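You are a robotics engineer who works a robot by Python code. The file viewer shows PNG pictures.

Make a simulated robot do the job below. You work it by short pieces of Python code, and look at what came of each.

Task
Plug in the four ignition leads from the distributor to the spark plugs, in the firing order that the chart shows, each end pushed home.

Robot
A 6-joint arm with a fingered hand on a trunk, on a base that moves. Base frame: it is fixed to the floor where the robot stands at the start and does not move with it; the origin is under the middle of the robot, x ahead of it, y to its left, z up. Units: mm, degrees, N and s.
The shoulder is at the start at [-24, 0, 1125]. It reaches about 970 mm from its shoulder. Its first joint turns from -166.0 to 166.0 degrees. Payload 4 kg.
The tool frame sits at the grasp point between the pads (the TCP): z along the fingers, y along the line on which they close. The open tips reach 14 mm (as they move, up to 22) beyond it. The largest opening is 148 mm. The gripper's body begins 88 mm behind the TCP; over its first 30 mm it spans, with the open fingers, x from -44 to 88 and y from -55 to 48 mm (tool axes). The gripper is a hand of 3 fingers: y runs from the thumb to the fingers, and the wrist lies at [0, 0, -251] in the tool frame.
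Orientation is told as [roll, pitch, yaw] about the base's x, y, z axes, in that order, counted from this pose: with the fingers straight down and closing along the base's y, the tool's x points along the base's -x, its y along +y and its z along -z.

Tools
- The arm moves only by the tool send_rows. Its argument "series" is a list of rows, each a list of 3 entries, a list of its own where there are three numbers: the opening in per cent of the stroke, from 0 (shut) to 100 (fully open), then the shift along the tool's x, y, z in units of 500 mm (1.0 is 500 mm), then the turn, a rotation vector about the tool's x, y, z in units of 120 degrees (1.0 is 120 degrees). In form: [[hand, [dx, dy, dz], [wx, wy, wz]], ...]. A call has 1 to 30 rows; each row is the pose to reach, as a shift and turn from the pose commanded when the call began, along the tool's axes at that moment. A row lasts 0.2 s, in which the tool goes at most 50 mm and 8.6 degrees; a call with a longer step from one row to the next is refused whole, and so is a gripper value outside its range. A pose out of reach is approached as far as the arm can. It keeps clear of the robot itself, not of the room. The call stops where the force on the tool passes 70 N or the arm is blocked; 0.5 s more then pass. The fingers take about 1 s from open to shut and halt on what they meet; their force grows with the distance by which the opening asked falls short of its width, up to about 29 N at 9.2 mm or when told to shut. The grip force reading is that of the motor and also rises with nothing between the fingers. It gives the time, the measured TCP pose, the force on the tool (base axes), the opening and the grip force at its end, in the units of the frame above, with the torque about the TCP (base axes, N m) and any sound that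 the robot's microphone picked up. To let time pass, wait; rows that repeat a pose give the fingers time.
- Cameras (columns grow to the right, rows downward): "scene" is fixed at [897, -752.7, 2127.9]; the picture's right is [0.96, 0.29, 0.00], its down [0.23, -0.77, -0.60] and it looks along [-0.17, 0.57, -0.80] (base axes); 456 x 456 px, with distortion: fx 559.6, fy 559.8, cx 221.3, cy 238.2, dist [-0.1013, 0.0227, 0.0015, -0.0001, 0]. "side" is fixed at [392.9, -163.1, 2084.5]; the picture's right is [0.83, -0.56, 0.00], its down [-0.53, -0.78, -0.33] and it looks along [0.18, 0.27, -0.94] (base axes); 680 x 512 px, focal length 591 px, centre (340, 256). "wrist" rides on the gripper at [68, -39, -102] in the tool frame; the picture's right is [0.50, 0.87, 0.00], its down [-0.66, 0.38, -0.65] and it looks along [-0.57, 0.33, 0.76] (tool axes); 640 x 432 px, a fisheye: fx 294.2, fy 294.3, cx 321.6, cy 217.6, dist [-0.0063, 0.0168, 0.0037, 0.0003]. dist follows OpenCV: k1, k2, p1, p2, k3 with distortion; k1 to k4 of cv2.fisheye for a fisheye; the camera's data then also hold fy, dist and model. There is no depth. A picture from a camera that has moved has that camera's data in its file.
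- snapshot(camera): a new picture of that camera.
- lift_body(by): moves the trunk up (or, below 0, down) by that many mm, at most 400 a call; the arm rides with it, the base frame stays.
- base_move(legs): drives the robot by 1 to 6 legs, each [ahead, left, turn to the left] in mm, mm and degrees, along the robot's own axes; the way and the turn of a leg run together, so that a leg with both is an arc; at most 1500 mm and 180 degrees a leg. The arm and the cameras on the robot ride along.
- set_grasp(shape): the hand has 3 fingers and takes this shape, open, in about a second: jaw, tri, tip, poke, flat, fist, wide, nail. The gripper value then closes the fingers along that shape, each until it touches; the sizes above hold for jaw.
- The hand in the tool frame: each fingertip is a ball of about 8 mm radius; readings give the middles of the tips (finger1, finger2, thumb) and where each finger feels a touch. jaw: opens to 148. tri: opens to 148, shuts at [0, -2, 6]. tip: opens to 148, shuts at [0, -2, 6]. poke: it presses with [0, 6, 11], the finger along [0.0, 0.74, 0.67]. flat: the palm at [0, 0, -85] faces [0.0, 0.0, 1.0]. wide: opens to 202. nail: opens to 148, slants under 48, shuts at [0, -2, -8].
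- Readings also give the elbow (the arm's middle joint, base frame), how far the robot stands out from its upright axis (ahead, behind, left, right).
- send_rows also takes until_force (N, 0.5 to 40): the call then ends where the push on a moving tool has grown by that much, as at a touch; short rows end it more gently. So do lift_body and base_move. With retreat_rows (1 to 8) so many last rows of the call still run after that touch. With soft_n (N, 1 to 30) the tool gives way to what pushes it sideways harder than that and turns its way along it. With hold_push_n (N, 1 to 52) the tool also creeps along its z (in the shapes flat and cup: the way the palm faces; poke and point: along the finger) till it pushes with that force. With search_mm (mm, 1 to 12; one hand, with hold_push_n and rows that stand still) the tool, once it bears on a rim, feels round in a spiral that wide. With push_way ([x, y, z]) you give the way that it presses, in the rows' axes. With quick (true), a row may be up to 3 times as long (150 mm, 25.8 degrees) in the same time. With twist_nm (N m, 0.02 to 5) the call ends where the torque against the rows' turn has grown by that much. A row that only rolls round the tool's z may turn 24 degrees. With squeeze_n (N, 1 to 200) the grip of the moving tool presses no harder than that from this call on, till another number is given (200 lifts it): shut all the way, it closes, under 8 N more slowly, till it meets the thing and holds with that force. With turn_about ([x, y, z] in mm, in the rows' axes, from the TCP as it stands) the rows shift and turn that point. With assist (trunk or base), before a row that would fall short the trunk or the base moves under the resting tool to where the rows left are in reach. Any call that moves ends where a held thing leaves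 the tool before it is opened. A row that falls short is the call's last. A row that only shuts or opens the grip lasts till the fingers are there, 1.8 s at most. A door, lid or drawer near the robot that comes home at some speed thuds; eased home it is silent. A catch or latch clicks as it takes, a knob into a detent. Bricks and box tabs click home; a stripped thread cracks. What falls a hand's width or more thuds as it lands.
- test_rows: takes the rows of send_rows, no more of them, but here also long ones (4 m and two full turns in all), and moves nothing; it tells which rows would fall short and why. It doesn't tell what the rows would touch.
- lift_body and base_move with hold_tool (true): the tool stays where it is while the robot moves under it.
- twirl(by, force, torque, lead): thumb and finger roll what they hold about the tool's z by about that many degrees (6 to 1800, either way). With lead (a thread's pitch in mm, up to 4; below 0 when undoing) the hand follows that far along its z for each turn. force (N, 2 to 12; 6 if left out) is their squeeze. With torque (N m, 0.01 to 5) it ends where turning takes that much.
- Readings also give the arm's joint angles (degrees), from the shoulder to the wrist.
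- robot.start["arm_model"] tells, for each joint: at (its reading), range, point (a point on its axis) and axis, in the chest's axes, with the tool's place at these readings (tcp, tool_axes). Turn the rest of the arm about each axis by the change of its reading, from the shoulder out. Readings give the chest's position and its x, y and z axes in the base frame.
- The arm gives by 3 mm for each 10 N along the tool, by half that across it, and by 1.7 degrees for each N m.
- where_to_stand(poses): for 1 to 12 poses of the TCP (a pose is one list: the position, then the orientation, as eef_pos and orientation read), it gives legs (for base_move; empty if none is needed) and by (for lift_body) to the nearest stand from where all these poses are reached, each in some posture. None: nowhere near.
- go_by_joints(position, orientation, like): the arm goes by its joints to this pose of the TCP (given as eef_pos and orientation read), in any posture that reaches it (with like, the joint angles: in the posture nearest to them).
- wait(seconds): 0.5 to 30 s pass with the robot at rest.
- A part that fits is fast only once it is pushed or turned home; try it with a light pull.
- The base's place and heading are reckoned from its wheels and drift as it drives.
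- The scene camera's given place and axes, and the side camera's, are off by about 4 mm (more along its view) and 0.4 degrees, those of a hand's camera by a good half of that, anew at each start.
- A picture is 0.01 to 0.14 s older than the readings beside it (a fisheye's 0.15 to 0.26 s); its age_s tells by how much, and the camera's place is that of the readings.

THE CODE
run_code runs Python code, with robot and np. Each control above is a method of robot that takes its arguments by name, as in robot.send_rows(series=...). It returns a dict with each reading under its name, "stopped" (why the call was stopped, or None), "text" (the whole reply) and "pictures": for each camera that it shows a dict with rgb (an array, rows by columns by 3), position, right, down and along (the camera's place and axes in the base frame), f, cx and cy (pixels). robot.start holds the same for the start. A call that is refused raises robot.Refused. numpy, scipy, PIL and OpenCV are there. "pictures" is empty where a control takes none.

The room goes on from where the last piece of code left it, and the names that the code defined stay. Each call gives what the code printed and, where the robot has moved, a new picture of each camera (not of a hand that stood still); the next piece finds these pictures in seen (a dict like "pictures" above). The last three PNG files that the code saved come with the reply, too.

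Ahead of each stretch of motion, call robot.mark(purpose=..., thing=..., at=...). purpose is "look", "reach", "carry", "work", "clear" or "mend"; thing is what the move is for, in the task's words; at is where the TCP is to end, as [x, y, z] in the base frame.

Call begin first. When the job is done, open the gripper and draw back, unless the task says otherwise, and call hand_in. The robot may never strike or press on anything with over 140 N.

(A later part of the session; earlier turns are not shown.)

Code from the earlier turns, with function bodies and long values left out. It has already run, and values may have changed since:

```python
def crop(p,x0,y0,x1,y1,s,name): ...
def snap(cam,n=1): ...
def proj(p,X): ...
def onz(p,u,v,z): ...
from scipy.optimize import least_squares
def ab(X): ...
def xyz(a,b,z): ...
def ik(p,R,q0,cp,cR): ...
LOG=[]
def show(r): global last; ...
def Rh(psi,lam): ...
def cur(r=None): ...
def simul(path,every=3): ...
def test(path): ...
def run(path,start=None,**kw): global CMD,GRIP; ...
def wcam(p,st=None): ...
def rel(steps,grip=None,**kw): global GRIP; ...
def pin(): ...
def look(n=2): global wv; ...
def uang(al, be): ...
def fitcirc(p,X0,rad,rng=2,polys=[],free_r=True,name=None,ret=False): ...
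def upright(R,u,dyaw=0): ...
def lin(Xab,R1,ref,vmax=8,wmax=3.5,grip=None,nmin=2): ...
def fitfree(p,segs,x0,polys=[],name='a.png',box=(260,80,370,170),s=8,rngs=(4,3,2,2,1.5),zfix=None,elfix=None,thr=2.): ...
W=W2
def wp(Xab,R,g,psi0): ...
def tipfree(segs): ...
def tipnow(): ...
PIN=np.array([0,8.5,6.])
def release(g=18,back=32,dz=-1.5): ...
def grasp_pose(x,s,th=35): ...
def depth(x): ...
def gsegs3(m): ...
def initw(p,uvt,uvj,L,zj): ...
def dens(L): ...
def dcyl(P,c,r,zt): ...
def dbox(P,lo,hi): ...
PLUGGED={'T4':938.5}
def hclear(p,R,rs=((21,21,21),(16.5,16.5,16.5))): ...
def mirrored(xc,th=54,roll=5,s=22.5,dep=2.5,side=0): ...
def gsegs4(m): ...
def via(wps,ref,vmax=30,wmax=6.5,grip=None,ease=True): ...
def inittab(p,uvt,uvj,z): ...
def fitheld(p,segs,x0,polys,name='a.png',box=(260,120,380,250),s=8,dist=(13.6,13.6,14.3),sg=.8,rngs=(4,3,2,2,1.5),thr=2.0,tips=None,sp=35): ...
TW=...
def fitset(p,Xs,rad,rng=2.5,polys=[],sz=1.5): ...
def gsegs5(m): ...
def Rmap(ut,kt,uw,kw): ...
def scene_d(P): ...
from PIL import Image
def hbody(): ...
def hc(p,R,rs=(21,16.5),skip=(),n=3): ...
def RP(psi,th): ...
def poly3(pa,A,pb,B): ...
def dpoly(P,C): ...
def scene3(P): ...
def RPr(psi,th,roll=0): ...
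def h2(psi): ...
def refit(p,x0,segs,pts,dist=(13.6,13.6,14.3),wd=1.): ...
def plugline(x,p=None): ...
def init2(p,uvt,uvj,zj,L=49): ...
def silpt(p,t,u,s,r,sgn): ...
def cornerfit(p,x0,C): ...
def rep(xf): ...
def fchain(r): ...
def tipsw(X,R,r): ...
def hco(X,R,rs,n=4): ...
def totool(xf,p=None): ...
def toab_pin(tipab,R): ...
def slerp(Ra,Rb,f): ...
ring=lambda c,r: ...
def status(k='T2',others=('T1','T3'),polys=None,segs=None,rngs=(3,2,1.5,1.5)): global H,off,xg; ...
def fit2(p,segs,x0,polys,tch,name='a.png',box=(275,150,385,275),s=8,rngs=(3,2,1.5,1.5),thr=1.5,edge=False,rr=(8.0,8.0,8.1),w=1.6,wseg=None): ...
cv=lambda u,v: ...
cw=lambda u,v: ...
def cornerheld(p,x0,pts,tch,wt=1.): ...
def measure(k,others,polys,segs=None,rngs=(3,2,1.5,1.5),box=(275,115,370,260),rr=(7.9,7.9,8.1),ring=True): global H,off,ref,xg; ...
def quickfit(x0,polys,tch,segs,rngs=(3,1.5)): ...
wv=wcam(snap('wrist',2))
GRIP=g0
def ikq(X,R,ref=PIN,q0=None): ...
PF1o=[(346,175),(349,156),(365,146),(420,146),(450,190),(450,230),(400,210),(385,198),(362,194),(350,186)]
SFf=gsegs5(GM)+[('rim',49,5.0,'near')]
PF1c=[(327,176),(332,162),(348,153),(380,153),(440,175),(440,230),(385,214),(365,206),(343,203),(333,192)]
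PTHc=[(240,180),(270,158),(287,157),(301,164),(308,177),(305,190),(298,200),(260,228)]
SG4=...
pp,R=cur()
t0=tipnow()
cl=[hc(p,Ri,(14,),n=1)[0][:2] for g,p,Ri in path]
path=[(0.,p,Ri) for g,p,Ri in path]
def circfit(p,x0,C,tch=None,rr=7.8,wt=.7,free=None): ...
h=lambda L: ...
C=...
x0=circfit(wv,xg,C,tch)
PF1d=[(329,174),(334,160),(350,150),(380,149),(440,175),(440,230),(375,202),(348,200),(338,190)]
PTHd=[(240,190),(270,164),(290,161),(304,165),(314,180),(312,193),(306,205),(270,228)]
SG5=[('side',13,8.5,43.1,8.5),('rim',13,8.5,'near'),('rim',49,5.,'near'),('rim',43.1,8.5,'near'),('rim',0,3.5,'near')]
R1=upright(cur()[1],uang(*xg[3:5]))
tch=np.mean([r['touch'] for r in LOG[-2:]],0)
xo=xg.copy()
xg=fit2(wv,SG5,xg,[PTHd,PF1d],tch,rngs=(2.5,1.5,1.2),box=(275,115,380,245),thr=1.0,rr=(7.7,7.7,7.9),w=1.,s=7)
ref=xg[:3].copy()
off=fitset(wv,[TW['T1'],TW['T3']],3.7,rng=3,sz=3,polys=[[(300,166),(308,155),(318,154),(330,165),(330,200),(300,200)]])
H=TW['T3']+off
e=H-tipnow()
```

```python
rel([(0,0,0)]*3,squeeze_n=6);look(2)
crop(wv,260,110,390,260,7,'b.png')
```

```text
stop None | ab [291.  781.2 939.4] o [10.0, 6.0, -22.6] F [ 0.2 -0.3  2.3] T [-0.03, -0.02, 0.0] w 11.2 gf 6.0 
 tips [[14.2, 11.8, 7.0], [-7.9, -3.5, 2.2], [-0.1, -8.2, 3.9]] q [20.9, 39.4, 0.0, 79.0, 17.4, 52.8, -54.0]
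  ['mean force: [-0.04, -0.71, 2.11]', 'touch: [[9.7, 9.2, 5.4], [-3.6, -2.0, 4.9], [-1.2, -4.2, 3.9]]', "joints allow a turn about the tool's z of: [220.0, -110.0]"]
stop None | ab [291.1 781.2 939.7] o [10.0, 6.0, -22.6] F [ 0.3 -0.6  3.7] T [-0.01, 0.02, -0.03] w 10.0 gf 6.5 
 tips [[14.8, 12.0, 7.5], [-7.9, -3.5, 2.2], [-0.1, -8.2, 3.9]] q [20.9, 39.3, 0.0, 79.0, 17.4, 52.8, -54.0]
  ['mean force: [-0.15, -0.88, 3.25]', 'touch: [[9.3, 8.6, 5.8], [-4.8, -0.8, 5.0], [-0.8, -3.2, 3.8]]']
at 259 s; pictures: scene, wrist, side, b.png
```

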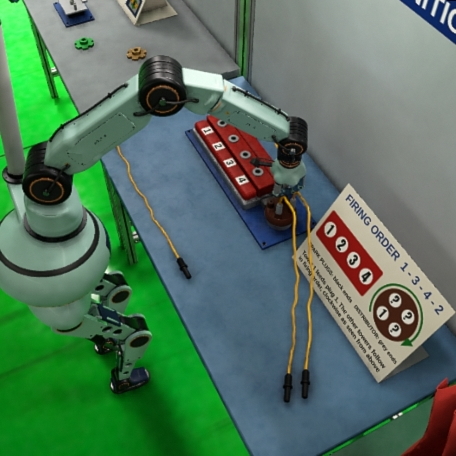

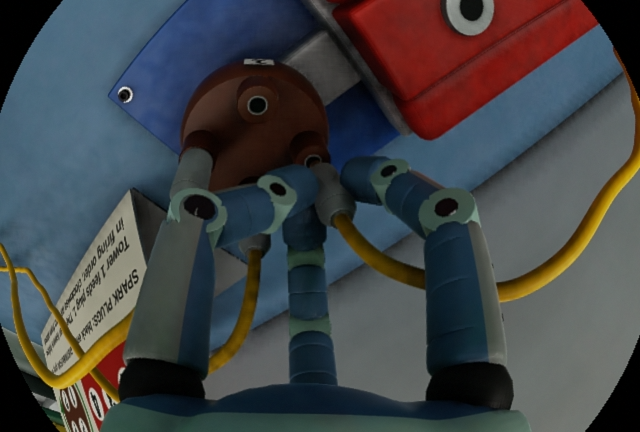

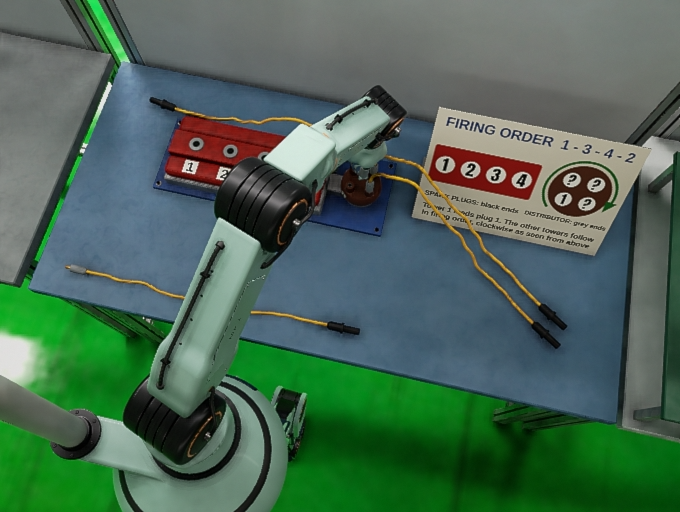

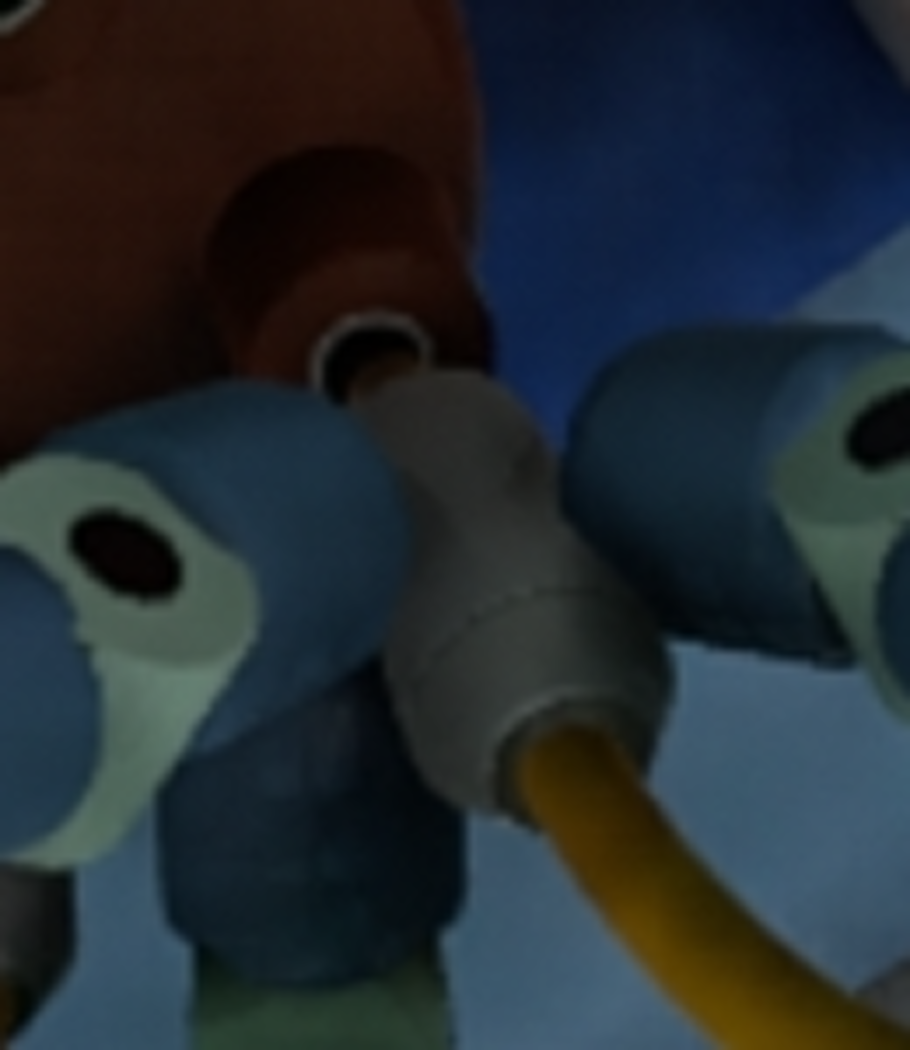

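```python
wv=wcam(snap('wrist',6))
im=Image.fromarray((255*(wv['rgb']/255.)**.55).astype(np.uint8)).crop((290,140,365,235)).resize((900,1140),Image.BICUBIC);im.save('b.png')
tch=np.mean([r['touch'] for r in LOG[-2:]],0)
PF1e=[(339,176),(344,164),(360,156),(390,155),(440,175),(440,230),(380,207),(355,203),(346,192)]
PTHe=[(240,190),(275,166),(295,163),(309,167),(320,182),(318,195),(313,206),(270,230)]
cw=lambda u,v:(260+u/7-.5,110+v/7-.5)
C=[(0,3.5,[cw(350,390),cw(365,365),cw(395,350)]),(13,8.5,[cw(370,395),cw(420,372),cw(470,372),cw(510,392),cw(540,435)]),(43.1,8.5,[cw(410,690),cw(460,625),cw(520,593),cw(580,592),cw(672,690),cw(660,740),cw(392,690)]),(49,5,[cw(495,770),cw(515,728),cw(560,703),cw(610,705),cw(642,735)])]
x0=circfit(wv,xg,C[:2]+[(43.1,8.5,C[2][2][:-1])]+C[3:],tch,wt=.4)
xg=fit2(wv,SG5,x0,[PTHe,PF1e],tch,rngs=(1.5,1.2),box=(285,125,380,245),thr=1.0,rr=(7.9,7.9,7.9),w=.6,s=8);ref=xg[:3].copy()
off=fitset(wv,[TW['T1'],TW['T3']],3.7,rng=3,sz=3,polys=[[(307,170),(312,160),(322,159),(335,165),(335,200),(300,200)]]);H=TW['T3']+off;print(tipnow()-H)
cam=ab(wv['position']);tp=tipnow();print('on plane',(cam+(tp-cam)*(H[2]-cam[2])/(tp[2]-cam[2])-H).round(1))
```

```text
circfit [-2.2  0.5 36.7  9.2 -9.8] res 0.38 1.3
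tool tip [-1.8  0.2 36.2] al,be [  9.4 -10.1] touch r,s [ 6.6 10.2 10.3] [33.1 29.7 30.9] res 0.14 38
table tip [286.7 786.3 904.1] tilt a,b deg [3.5 2.2]
set offset [-2.9  0.4 -0.3] res 0.6
[-0.2  1.8  1.8]
on plane [0.2 2.9 0. ]
at 259 s; pictures: b.png, a.png
```

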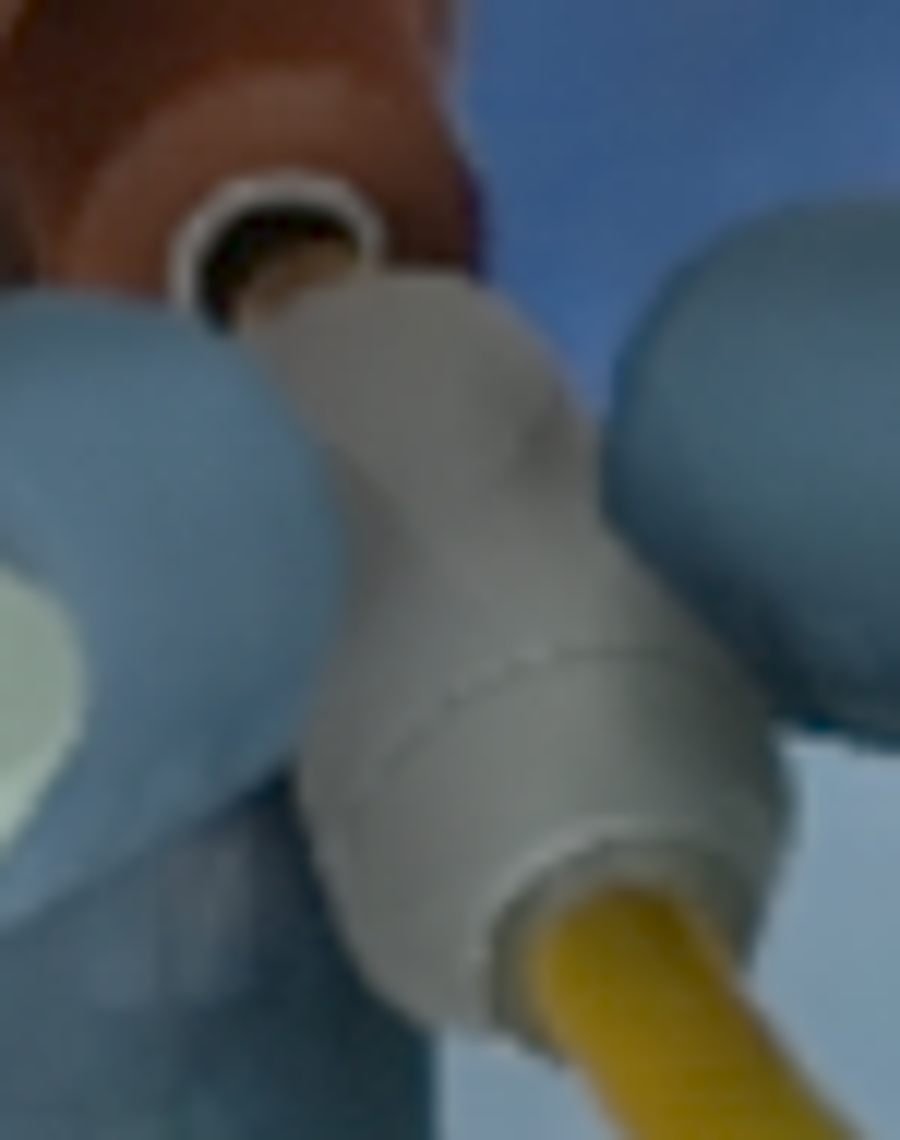

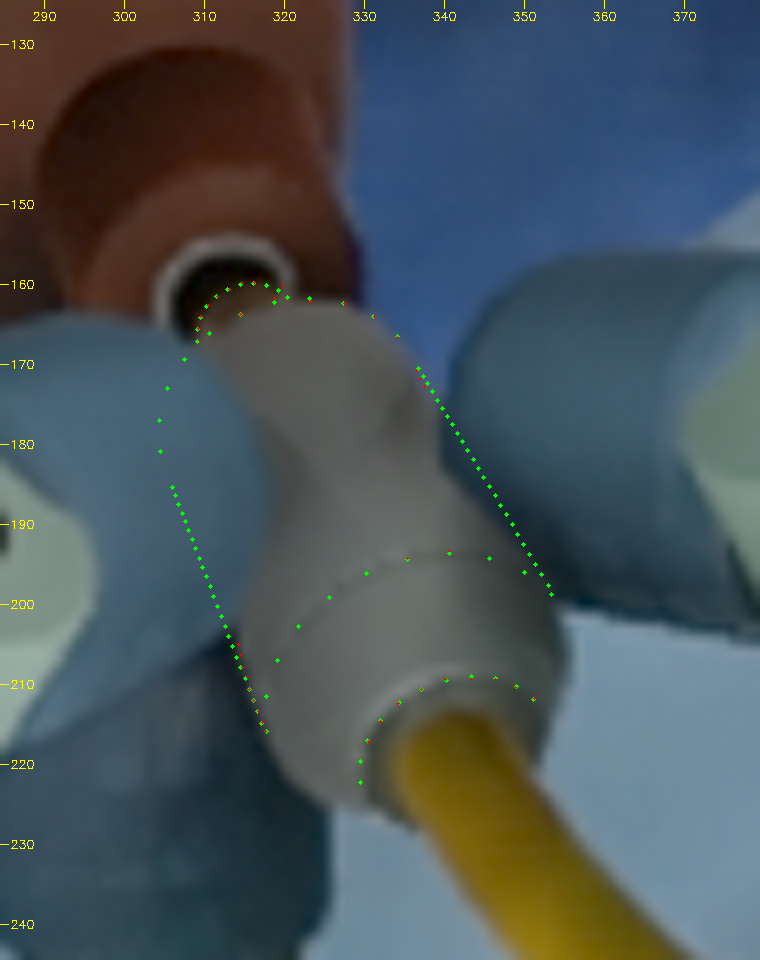

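```python
pp,R=wv['st'];uvt=proj(wv,pp+R@xg[:3]);zt=tipnow()[2]-.5
c=fitcirc(wv,np.r_[ab(onz(wv,312.3,162.1,zt))[:2],zt],3.7,1.5,polys=[[(307,170),(310,160),(322,158),(335,165),(335,200),(300,200)]],free_r=False)[0]
e=c-ab(onz(wv,*uvt,zt));print(uvt,proj(wv,xyz(*c)),e)
rel([(e[0]*.3,e[1]*.3,2.2),(e[0],e[1],2.2)]+[(e[0],e[1],-z) for z in(0,2.5,5,7.5)],until_force=6)
look(3);crop(wv,260,110,390,260,7,'b.png');print(tipnow())
```

```text
[315.4 165.7] [312.8 162.4] [-0.2 -2.6  0. ]
stop stopped in row 6: the force on the tool changed by as much as was asked; the commanded pose now lies on the row's line, as far along as the tool got | ab [291.6 780.1 936.9] o [10.0, 6.0, -22.6] F [ 0.7 -0.5  0.1] T [0.0, 0.0, 0.01] w 8.5 gf 5.9 
 tips [[16.1, 10.1, 7.5], [-10.1, -1.1, 3.0], [-0.1, -8.2, 3.9]] q [21.1, 39.3, 0.0, 79.7, 17.6, 52.1, -54.4]
  ['touch: [[11.2, 7.4, 6.4], [-2.9, 0.1, 7.0], [0.3, -3.4, 5.2]]', "joints allow a turn about the tool's z of: [220.0, -110.0]", "stopped in row 6: the force on the tool changed by as much as was asked; the commanded pose now lies on the row's line, as far along as the tool got"]
stop None | ab [291.6 780.1 936.9] o [10.0, 6.0, -22.6] F [ 1.2  0.4 -0.2] T [-0.01, -0.04, -0.03] w 8.5 gf 5.4 
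 tips [[16.1, 10.1, 7.5], [-10.1, -1.1, 3.0], [-0.1, -8.2, 3.9]] q [21.1, 39.3, 0.0, 79.7, 17.6, 52.1, -54.4]
  ['mean force: [0.77, -0.11, 0.66]', 'touch: [[11.1, 8.6, 5.6], [-3.7, 0.2, 6.1], [0.0, -3.7, 5.2]]']
[287.1 785.2 901.3]
at 262 s; pictures: scene, wrist, side, b.png
```

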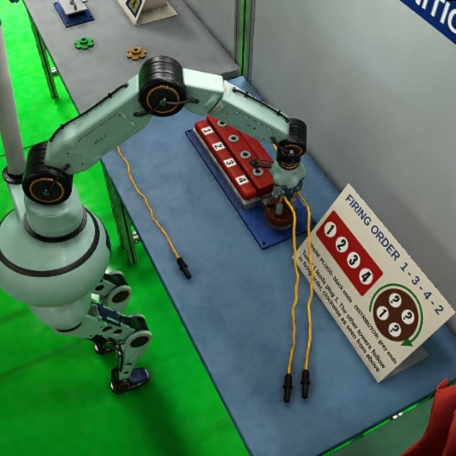

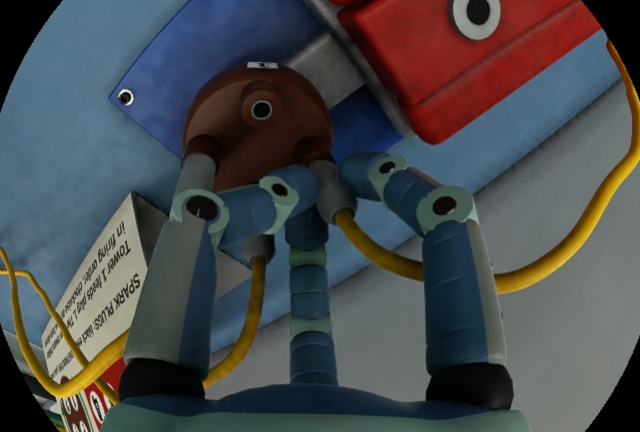

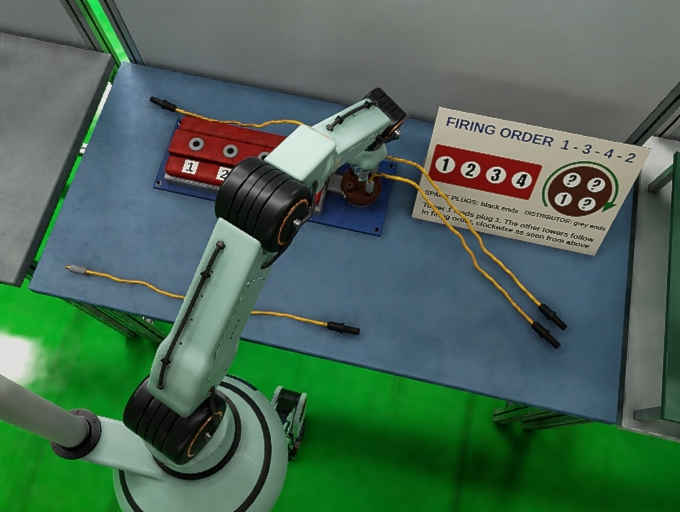

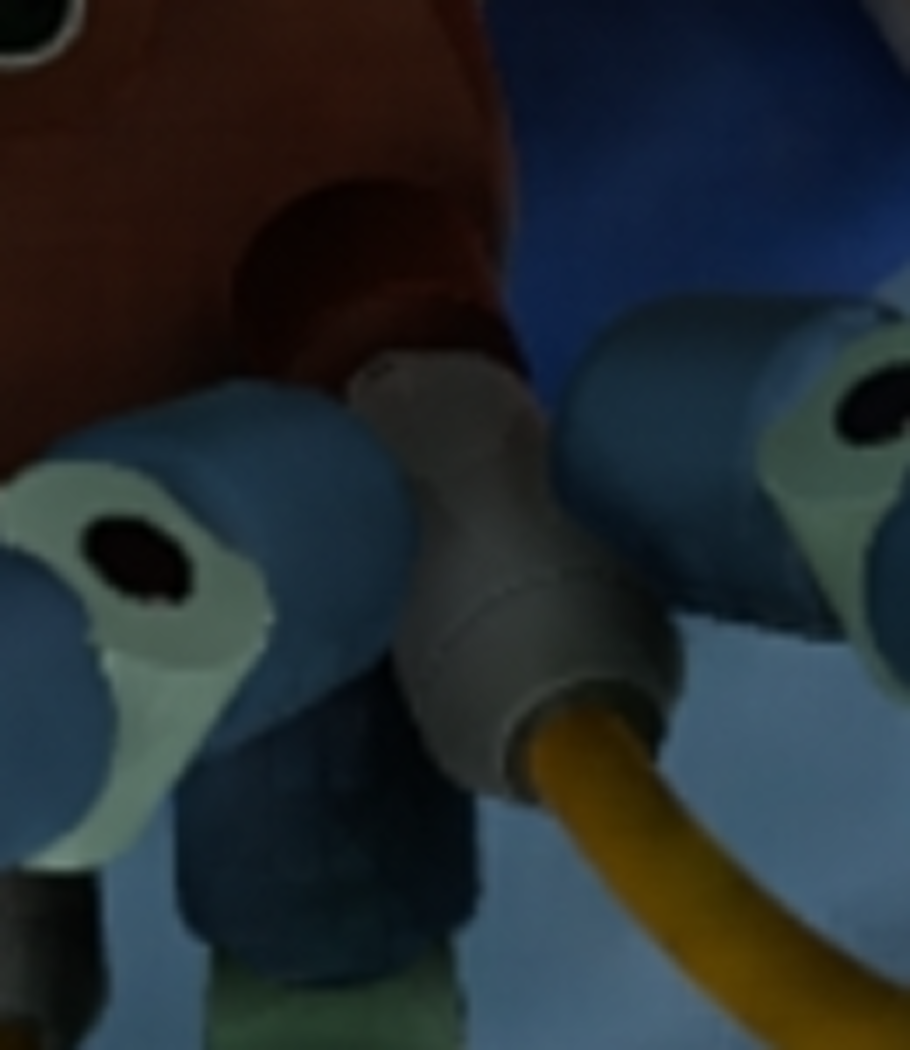

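```python
z0=tipnow()[2]
r=rel([(0,0,-z) for z in(1,4,8,12,15,17.5)],squeeze_n=17,until_force=22)
print('moved',tipnow()[2]-z0)
if 'snap' in r['text'] or 'click' in r['text']:
    k=(ab(r['ft_force'])[2]+3.5)/2.05
    rel([(0,0,k*f) for f in(.4,.75,.93,1,1,1)],squeeze_n=10);print('rose',tipnow()[2]-z0)
wv=wcam(snap('wrist',3));crop(wv,260,110,390,260,7,'b.png')
```

```text
stop None | ab [291.4 777.7 924.9] o [10.0, 5.9, -22.6] F [ 0.9 -1.8 14.5] T [0.03, -0.02, 0.02] w 9.7 gf 17.2 
 tips [[12.5, 13.7, 5.9], [-7.7, -4.0, 2.9], [0.2, -7.0, 3.1]] q [21.0, 40.3, 0.0, 80.2, 18.0, 50.7, -55.0]
  ['touch: [[7.7, 9.8, 4.8], [-3.8, -2.4, 6.4], [-0.5, -3.5, 3.8]]', "joints allow a turn about the tool's z of: [220.0, -110.0]", 'heard: snap']
moved -12.003347448521936
stop None | ab [291.7 779.7 927.3] o [9.6, 6.1, -22.7] F [ 0.8  0.7 -1.4] T [-0.07, 0.01, -0.09] w 8.0 gf 10.3 
 tips [[13.0, 12.4, 6.6], [-8.3, -5.3, 3.3], [0.2, -7.6, 3.4]] q [21.0, 40.2, 0.0, 79.7, 17.7, 51.6, -54.5]
  ['mean force: [0.86, -0.54, -2.05]', 'touch: [[9.4, 8.6, 5.7], -, [-1.3, -4.0, 5.4]]', "joints allow a turn about the tool's z of: [220.0, -110.0]"]
rose -9.640826726643581
at 265 s; pictures: scene, wrist, side, b.png
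```

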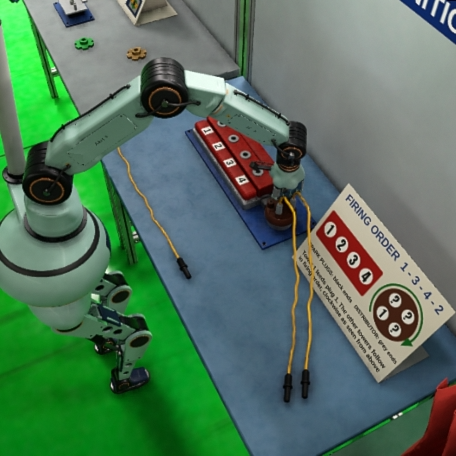

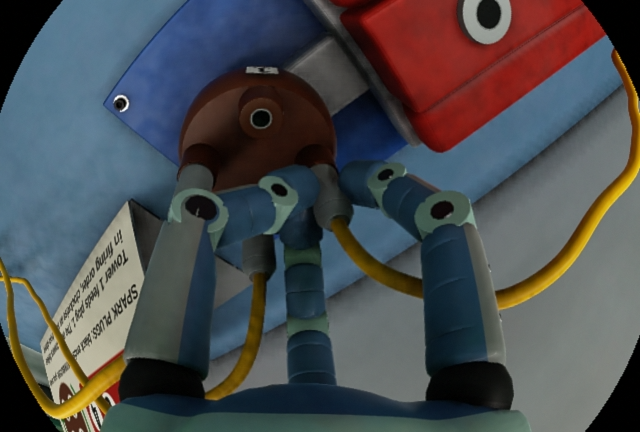

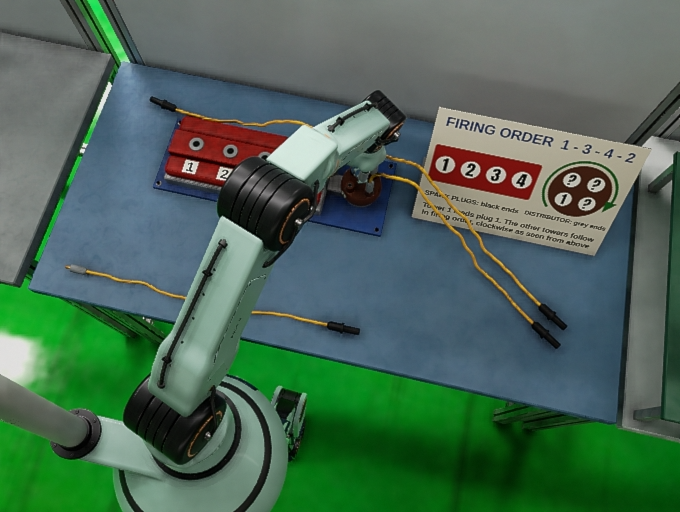

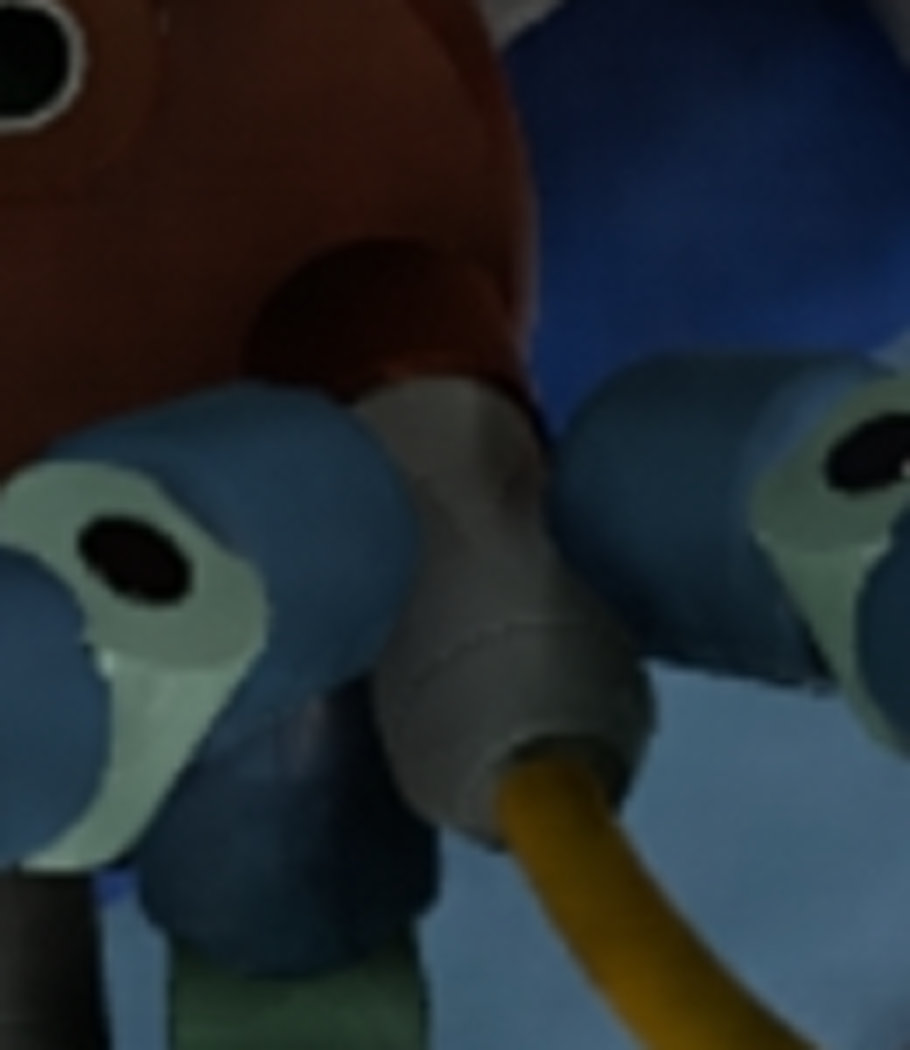

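```python
PLUGGED['T3']=938.5
print([ (j['range'],j['at']) for j in robot.start['arm_model']['joints']] if isinstance(robot.start['arm_model'],dict) and 'joints' in robot.start['arm_model'] else robot.start['arm_model'])
CP=np.array(last['chest position']);CR=np.array(last['chest axes']).T
def chain(poses,q0,n=8,pr=True):
    q=np.array(q0,float);Xp,Rp=poses[0]
    for X,R in poses:
        mn=180
        for f in np.linspace(0,1,n+1)[1:]:
            Ri=slerp(Rp,R,f);q,e=ik(xyz(*(np.array(Xp)*(1-f)+np.array(X)*f))-Ri@PIN,Ri,q,CP,CR);mn=min(mn,abs(q[5]))
        if pr:print(np.round(X),q.round(),round(e,1),'min j6',round(mn))
        Xp,Rp=X,R
    return q
qA=chain([(pin(),cur()[1]),((200,700,1020),Rh(270,0)),((-100,520,950),Rh(200,25)),((-255,434,829),RP(180,42))],last['joint angles'],n=14)
print('plan 1');chain([((-255,434,829),RP(180,42)),((-240,500,870),RP(140,42)),((-130,600,890),RP(95,42)),((60,650,920),RP(60,42)),((260,705,925),RP(48,42)),((297,747,912),RP(45,42)),((290,740,945),Rh(45,-9))],qA,n=14)
print('plan 2');chain([((-255,434,829),RP(180,42)),((-240,500,870),RP(145,42)),((-130,600,890),RP(115,42)),((60,640,920),RP(105,42)),((232,729,912),RP(130,42)),((290,740,945),Rh(140,-30))],qA,n=14)
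```

```text
{'at': [-2.57, -5.73, 0.0, 117.51, -0.39, 60.62, -87.26], 'range': [[-164.0, 164.0], [-84.0, 118.0], [0.0, 0.0], [2.0, 147.0], [-164.0, 164.0], [-115.0, 115.0], [-172.0, 172.0]], 'point': [[30.0, 0.0, -167.5], [30.0, 0.0, 0.0], [18.8, -0.5, 111.8], [30.4, 0.0, 376.3], [147.1, 5.3, 370.6], [365.1, 15.0, 283.4], [374.4, 15.0, 214.0]], 'axis': [[0.0, 0.0, -1.0], [-0.0448, 0.999, 0.0], [0.0, 0.0, 0.0], [-0.0448, 0.999, 0.0], [0.9277, 0.0416, -0.3711], [-0.0474, 0.9989, -0.0063], [0.1324, 0.0, -0.9912]], 'slides': [False, False, False, False, False, False, False], 'tcp': [398.3, 15.0, 34.9], 'tool_axes': [[-0.9912, -0.0001, -0.1324], [-0.0001, 1.0, 0.0], [0.1324, 0.0, -0.9912]]}
[287. 788. 923.] [ 21.  40.   0.  80.  18.  52. -54.] 0.0 min j6 52
[ 200  700 1020] [ 9. 19.  0. 98.  1. 55. -9.] 0.0 min j6 50
[-100  520  950] [-20.  15.   0. 126.  38.  38.  59.] 0.0 min j6 38
[-255  434  829] [-37.  41.   0. 137. 133.  47.  -7.] 0.0 min j6 31
plan 1
[-255  434  829] [-37.  41.   0. 137. 133.  47.  -7.] 0.0 min j6 47
[-240  500  870] [-40.  33.   0. 141. 164.  46.   1.] 28.8 min j6 46
[-130  600  890] [-23.  24.   0. 138. 164.  30.  25.] 90.5 min j6 30
[ 60 650 920] [ -3.  14.   0. 137. 164.  12.  41.] 106.4 min j6 12
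[260 705 925] [ 18.  20.   0. 128. 164.  14.  35.] 77.5 min j6 13
[297 747 912] [ 19.  27.   0. 118. 164.   9.  37.] 76.3 min j6 9
[290 740 945] [ 11.  37.   0.  83. 164. -57.  43.] 71.5 min j6 2
plan 2
[-255  434  829] [-37.  41.   0. 137. 133.  47.  -7.] 0.0 min j6 47
[-240  500  870] [-40.  33.   0. 141. 164.  46.  -2.] 16.5 min j6 46
[-130  600  890] [-23.  27.   0. 141. 164.  41.   9.] 44.0 min j6 41
[ 60 640 920] [ -2.  20.   0. 147. 164.  42.   3.] 6.6 min j6 41
[232 729 912] [ 30.  34.   0. 114.  88.  47.  35.] 0.0 min j6 41
[290 740 945] [  6.  47.   0.  67. -24.  78. 134.] 0.0 min j6 35
at 265 s; pictures: none, as the robot has not moved
```

```python
pp,R=cur();P0=pin();print(P0)
RA=RP(180,42);XA=np.array([-257,434,862.])
wps=[(P0+[-1,-1,24],R,17),(P0+[-8,-16,60],R,17),((215,700,1000),Rh(268,3),19),((-60,545,965),Rh(212,25),21),((-225,450,895),Rh(183,45),21),(XA,RA,21)]
g0=GRIP;GRIP=17;pathA=via(wps,PIN,vmax=42,wmax=7.8);GRIP=g0
print([hc(p,Ri,(8+.74*g,),n=1)[0][:2] for i,(g,p,Ri) in enumerate(pathA)])
simul(pathA,every=5);test(pathA)
chain([((-255,434,829),RP(180,42)),((-235,490,852),RP(176,44)),((-160,580,858),RP(163,46)),((-20,620,860),RP(143,46)),((130,640,875),RP(128,44)),((235,690,925),RP(130,38)),((228,733,912),RP(135,35)),((290,740,945),Rh(150,-35))],qA,n=14)
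for th in(33,36,40):
  for psi in(125,135):
    R_=RP(psi,th);X=np.r_[np.array([229.5,732])+2*h2(psi),905.5];print(th,psi,hc(xyz(*X)-R_@PIN,R_,(16,),n=4))
for psi in(135,150,165,180):
  for al in(25,35):
    Rs=Rh(psi,-al);X=np.r_[TW['T1'][:2]-4*h2(psi),902.6+35-13];print(psi,al,[c[:2] for c in hc(xyz(*X)-Rs@PIN,Rs,(15.5,),n=4)])
```

```text
[287.4 788.1 922.8]
[('bootT3', 2.5), ('bootT3', 28.4), ('bootT3', 42.0), ('bootT3', 54.7), ('cordC', 71.8), ('cordC', 90.4), ('ridge', 98.2), ('ridge', 103.7), ('cover', 107.7), ('cover', 110.3), ('cover', 114.4), ('cover', 119.1), ('cover', 123.6), ('cover', 130.1), ('table', 135.1), ('table', 125.2), ('table', 113.0), ('table', 98.5), ('table', 81.6), ('table', 62.0), ('table', 43.1), ('table', 32.8)]
0 [291. 779. 943.] [ 21.  39.   0.  80.  17.  53. -54.] 0.0
5 [ 220.  696. 1006.] [ 11.  23.   0.  95.   2.  57. -11.] 0.0
10 [ 64. 606. 995.] [ -2.  17.   0. 109.  13.  58.  28.] 0.0
15 [-108.  518.  963.] [-18.  16.   0. 125.  43.  43.  49.] 0.0
20 [-250.  438.  883.] [-36.  32.   0. 138. 126.  42.   0.] 0.0
21 [-258.  434.  872.] [-38.  35.   0. 138. 130.  44.  -3.] 0.0
rows 22 max joint step 21.6
every row is in reach
fingertips at the last pose, as now bent (base frame): [[151.0, 492.0, 860.0], [129.0, 483.0, 875.0], [134.0, 491.0, 876.0]]
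[-255  434  829] [-37.  41.   0. 137. 133.  47.  -7.] 0.0 min j6 47
[-235  490  852] [-31.  35.   0. 133. 124.  40.   2.] 0.0 min j6 40
[-160  580  858] [-19.  33.   0. 130. 119.  37.   9.] 0.0 min j6 37
[-20 620 860] [ -1.  31.   0. 137. 126.  41.   5.] 0.0 min j6 37
[130 640 875] [ 20.  30.   0. 137. 117.  45.   9.] 0.0 min j6 42
[235 690 925] [ 34.  31.   0. 121.  91.  53.  28.] 0.0 min j6 46
[228 733 912] [ 32.  38.   0. 111.  88.  56.  30.] 0.0 min j6 53
[290 740 945] [  3.  46.   0.  71. -31.  75. 131.] 0.0 min j6 38
33 125 [('ridge', 0.8, [-16, 9, 4]), ('T1', 5.0, [39, 22, -33]), ('cover', 11.1, [-16, 9, 4]), ('cordC', 17.0, [68, -39, -104])]
33 135 [('T1', 2.5, [35, 20, -27]), ('ridge', 2.8, [16, 9, 4]), ('cover', 11.1, [-16, 9, 4]), ('cordC', 12.1, [68, -39, -104])]
36 125 [('ridge', 0.8, [-16, 9, 4]), ('T1', 6.6, [39, 22, -33]), ('cover', 11.2, [-16, 9, 4]), ('cap', 18.0, [26, 15, -8])]
36 135 [('ridge', 2.8, [16, 9, 4]), ('T1', 4.3, [35, 20, -27]), ('cover', 11.2, [-16, 9, 4]), ('cordC', 17.1, [68, -39, -104])]
40 125 [('ridge', 0.9, [-16, 9, 4]), ('T1', 8.5, [35, 20, -27]), ('cover', 11.3, [-16, 9, 4]), ('cap', 18.9, [26, 15, -8])]
40 135 [('ridge', 2.8, [16, 9, 4]), ('T1', 6.6, [35, 20, -27]), ('cover', 11.3, [-16, 9, 4]), ('cap', 18.4, [26, 15, -8])]
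135 25 [('T1', 7.2), ('bootT2', 9.9), ('bootT3', 13.1), ('cordC', 15.2)]
135 35 [('T1', 2.8), ('bootT2', 12.4), ('bootT3', 12.5), ('T3', 14.7)]
150 25 [('T1', 7.2), ('bootT3', 10.5), ('bootT2', 16.3), ('bootT4', 19.3)]
150 35 [('T1', 2.8), ('bootT3', 7.0), ('ridge', 15.6), ('cap', 15.6)]
165 25 [('bootT3', 4.8), ('T1', 7.2), ('cap', 19.7), ('bootT2', 21.7)]
165 35 [('T1', 2.8), ('bootT3', 3.2), ('ridge', 14.3), ('cap', 15.6)]
180 25 [('bootT3', 1.1), ('T1', 7.2), ('cap', 20.0), ('T3', 21.5)]
180 35 [('bootT3', 0.8), ('T1', 2.8), ('ridge', 13.8), ('cap', 15.8)]
at 265 s; pictures: scene, wrist, side
```

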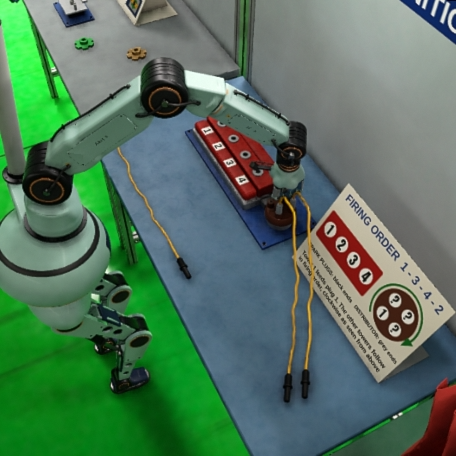

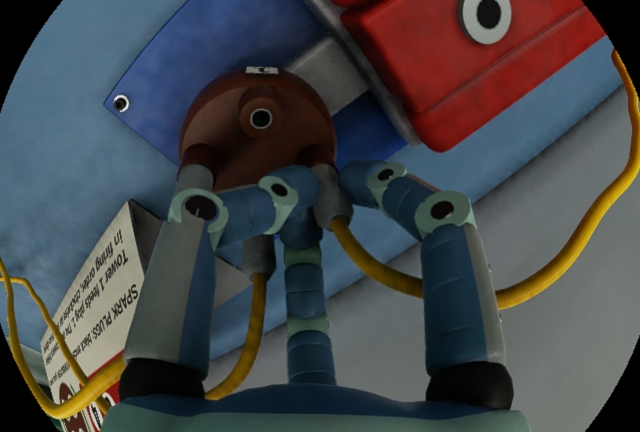

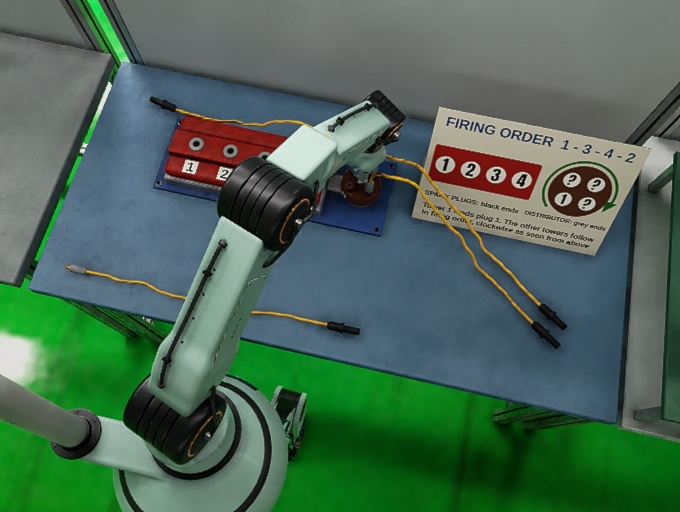

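```python
robot.mark(purpose='clear',thing='grey end of the far lead',at=[float(v) for v in xyz(*wps[1][0])])
rel([(0,0,-1)],grip=18)
wps[0]=(P0+[-1,-1,24],R,18);wps[1]=(P0+[-8,-16,60],R,18);wps[2]=wps[2][:2]+(18,)
path=via(wps,PIN,vmax=42,wmax=7.8)
robot.mark(purpose='reach',thing='grey end of the near lead',at=[float(v) for v in path[-1][1]])
run(path);look(3);print(pin())
Image.fromarray(wv['rgb']).resize((1280,864),Image.LANCZOS).save('c.png')
print(proj(wv,xyz(-290,434,827.5)),proj(wv,xyz(-241,435,827.5)))
```

```text
stop None | ab [291.7 779.6 927.2] o [9.8, 6.2, -22.6] F [ 0.2  0.5 -0.6] T [-0.02, 0.02, -0.02] w 16.5 gf 0.0 
 tips [[16.5, 14.5, 6.7], [-12.7, -2.0, 2.8], [0.6, -14.2, 4.9]] q [21.0, 40.3, 0.0, 79.7, 17.8, 51.6, -54.7]
  ["joints allow a turn about the tool's z of: [220.0, -110.0]"]
stop None | ab [-259.5  434.7  874. ] o [-47.8, 0.2, -136.7] F [0.6 0.7 0.1] T [0.01, 0.0, -0.02] w 31.7 gf 0.1 
 tips [[20.0, 12.5, 6.2], [-20.1, 11.3, 5.6], [0.3, -24.1, 6.3]] q [-37.5, 34.5, 0.0, 137.8, 129.3, 43.1, -2.2]
  ["joints allow a turn about the tool's z of: [170.0, -170.0]"]
stop None | ab [-259.4  434.8  874.2] o [-47.8, 0.2, -136.7] F [-0.3  0.3 -0.3] T [0.03, 0.0, 0.01] w 31.7 gf 0.0 
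 tips [[20.0, 12.5, 6.2], [-20.1, 11.3, 5.6], [0.3, -24.1, 6.3]] q [-37.5, 34.5, 0.0, 137.8, 129.4, 43.2, -2.3]
  ['mean force: [-0.33, -0.2, -0.23]']
[-258.2  434.8  863.9]
[336.6 159.2] [391.4 218.5]
at 271 s; pictures: scene, wrist, side, c.png
```

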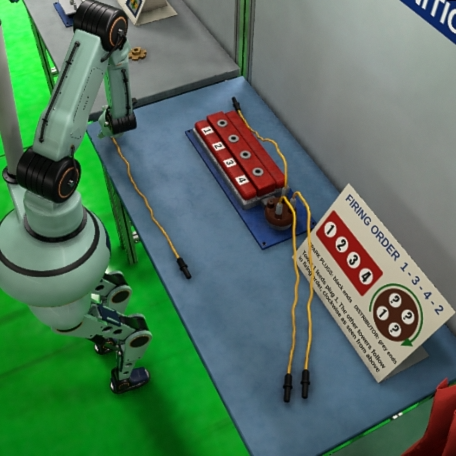

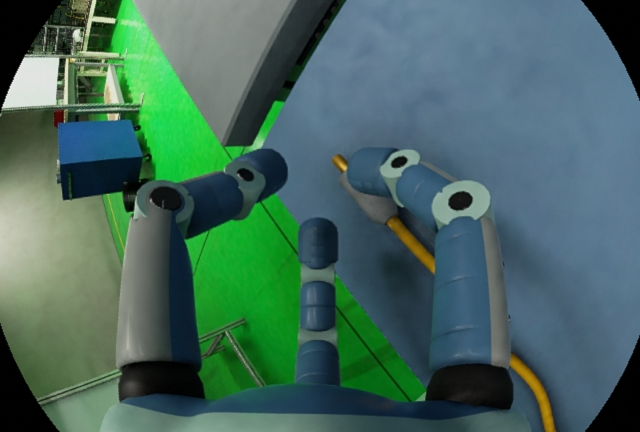

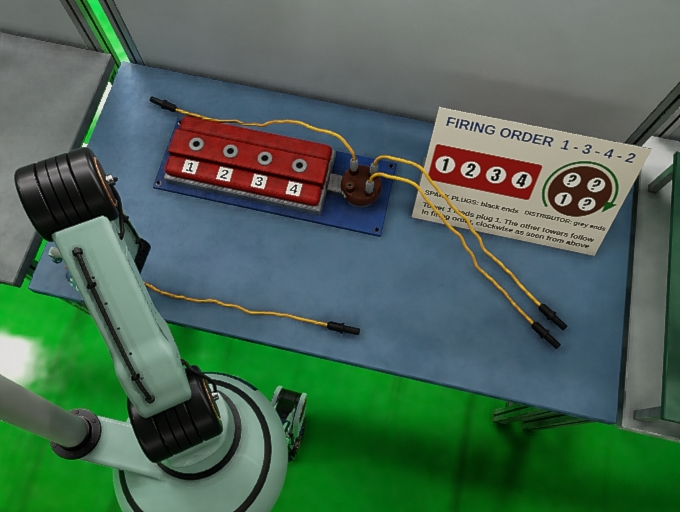

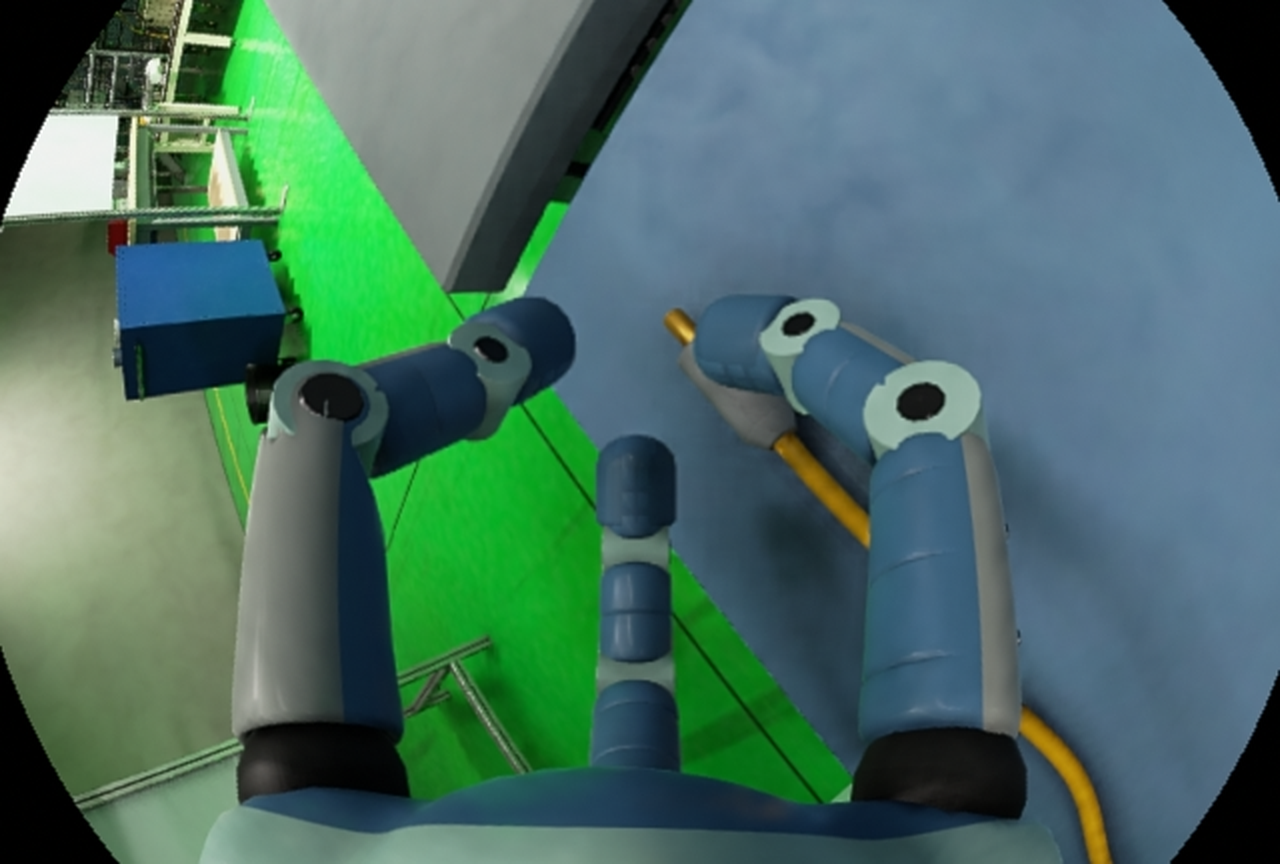

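```python
x0=inittab(wv,(336,158),(391,218),828)
xa_=fitfree(wv,SFf,x0,[PF1o],box=(315,135,415,235),s=8,rngs=(3,2,1.5,1.5),elfix=0)
Pg=xa_[:2]-36.3*h2(xa_[3]);RA=RP(xa_[3]%360,42);print(Pg)
RS=RP(134,36);S=np.array([229.5,732])+1.5*h2(135)+[-1.5,1.3]
wpA=[((Pg[0]+8,Pg[1]+22,850),RA),((-160,580,858),RP(163,45)),((-20,620,860),RP(143,45)),((130,640,878),RP(129,43)),((228,690,926),RP(130,38)),(np.r_[S+[2,-3],923],RS)]
print(ab(W['P4']))
```

```text
len 49.3
tip [-288.7  435.9  830.9] az,el [-178.1    0. ] res 0.28 62
[-252.4  437.1]
[169.2 762.1 902.5]
at 271 s; pictures: a.png
```

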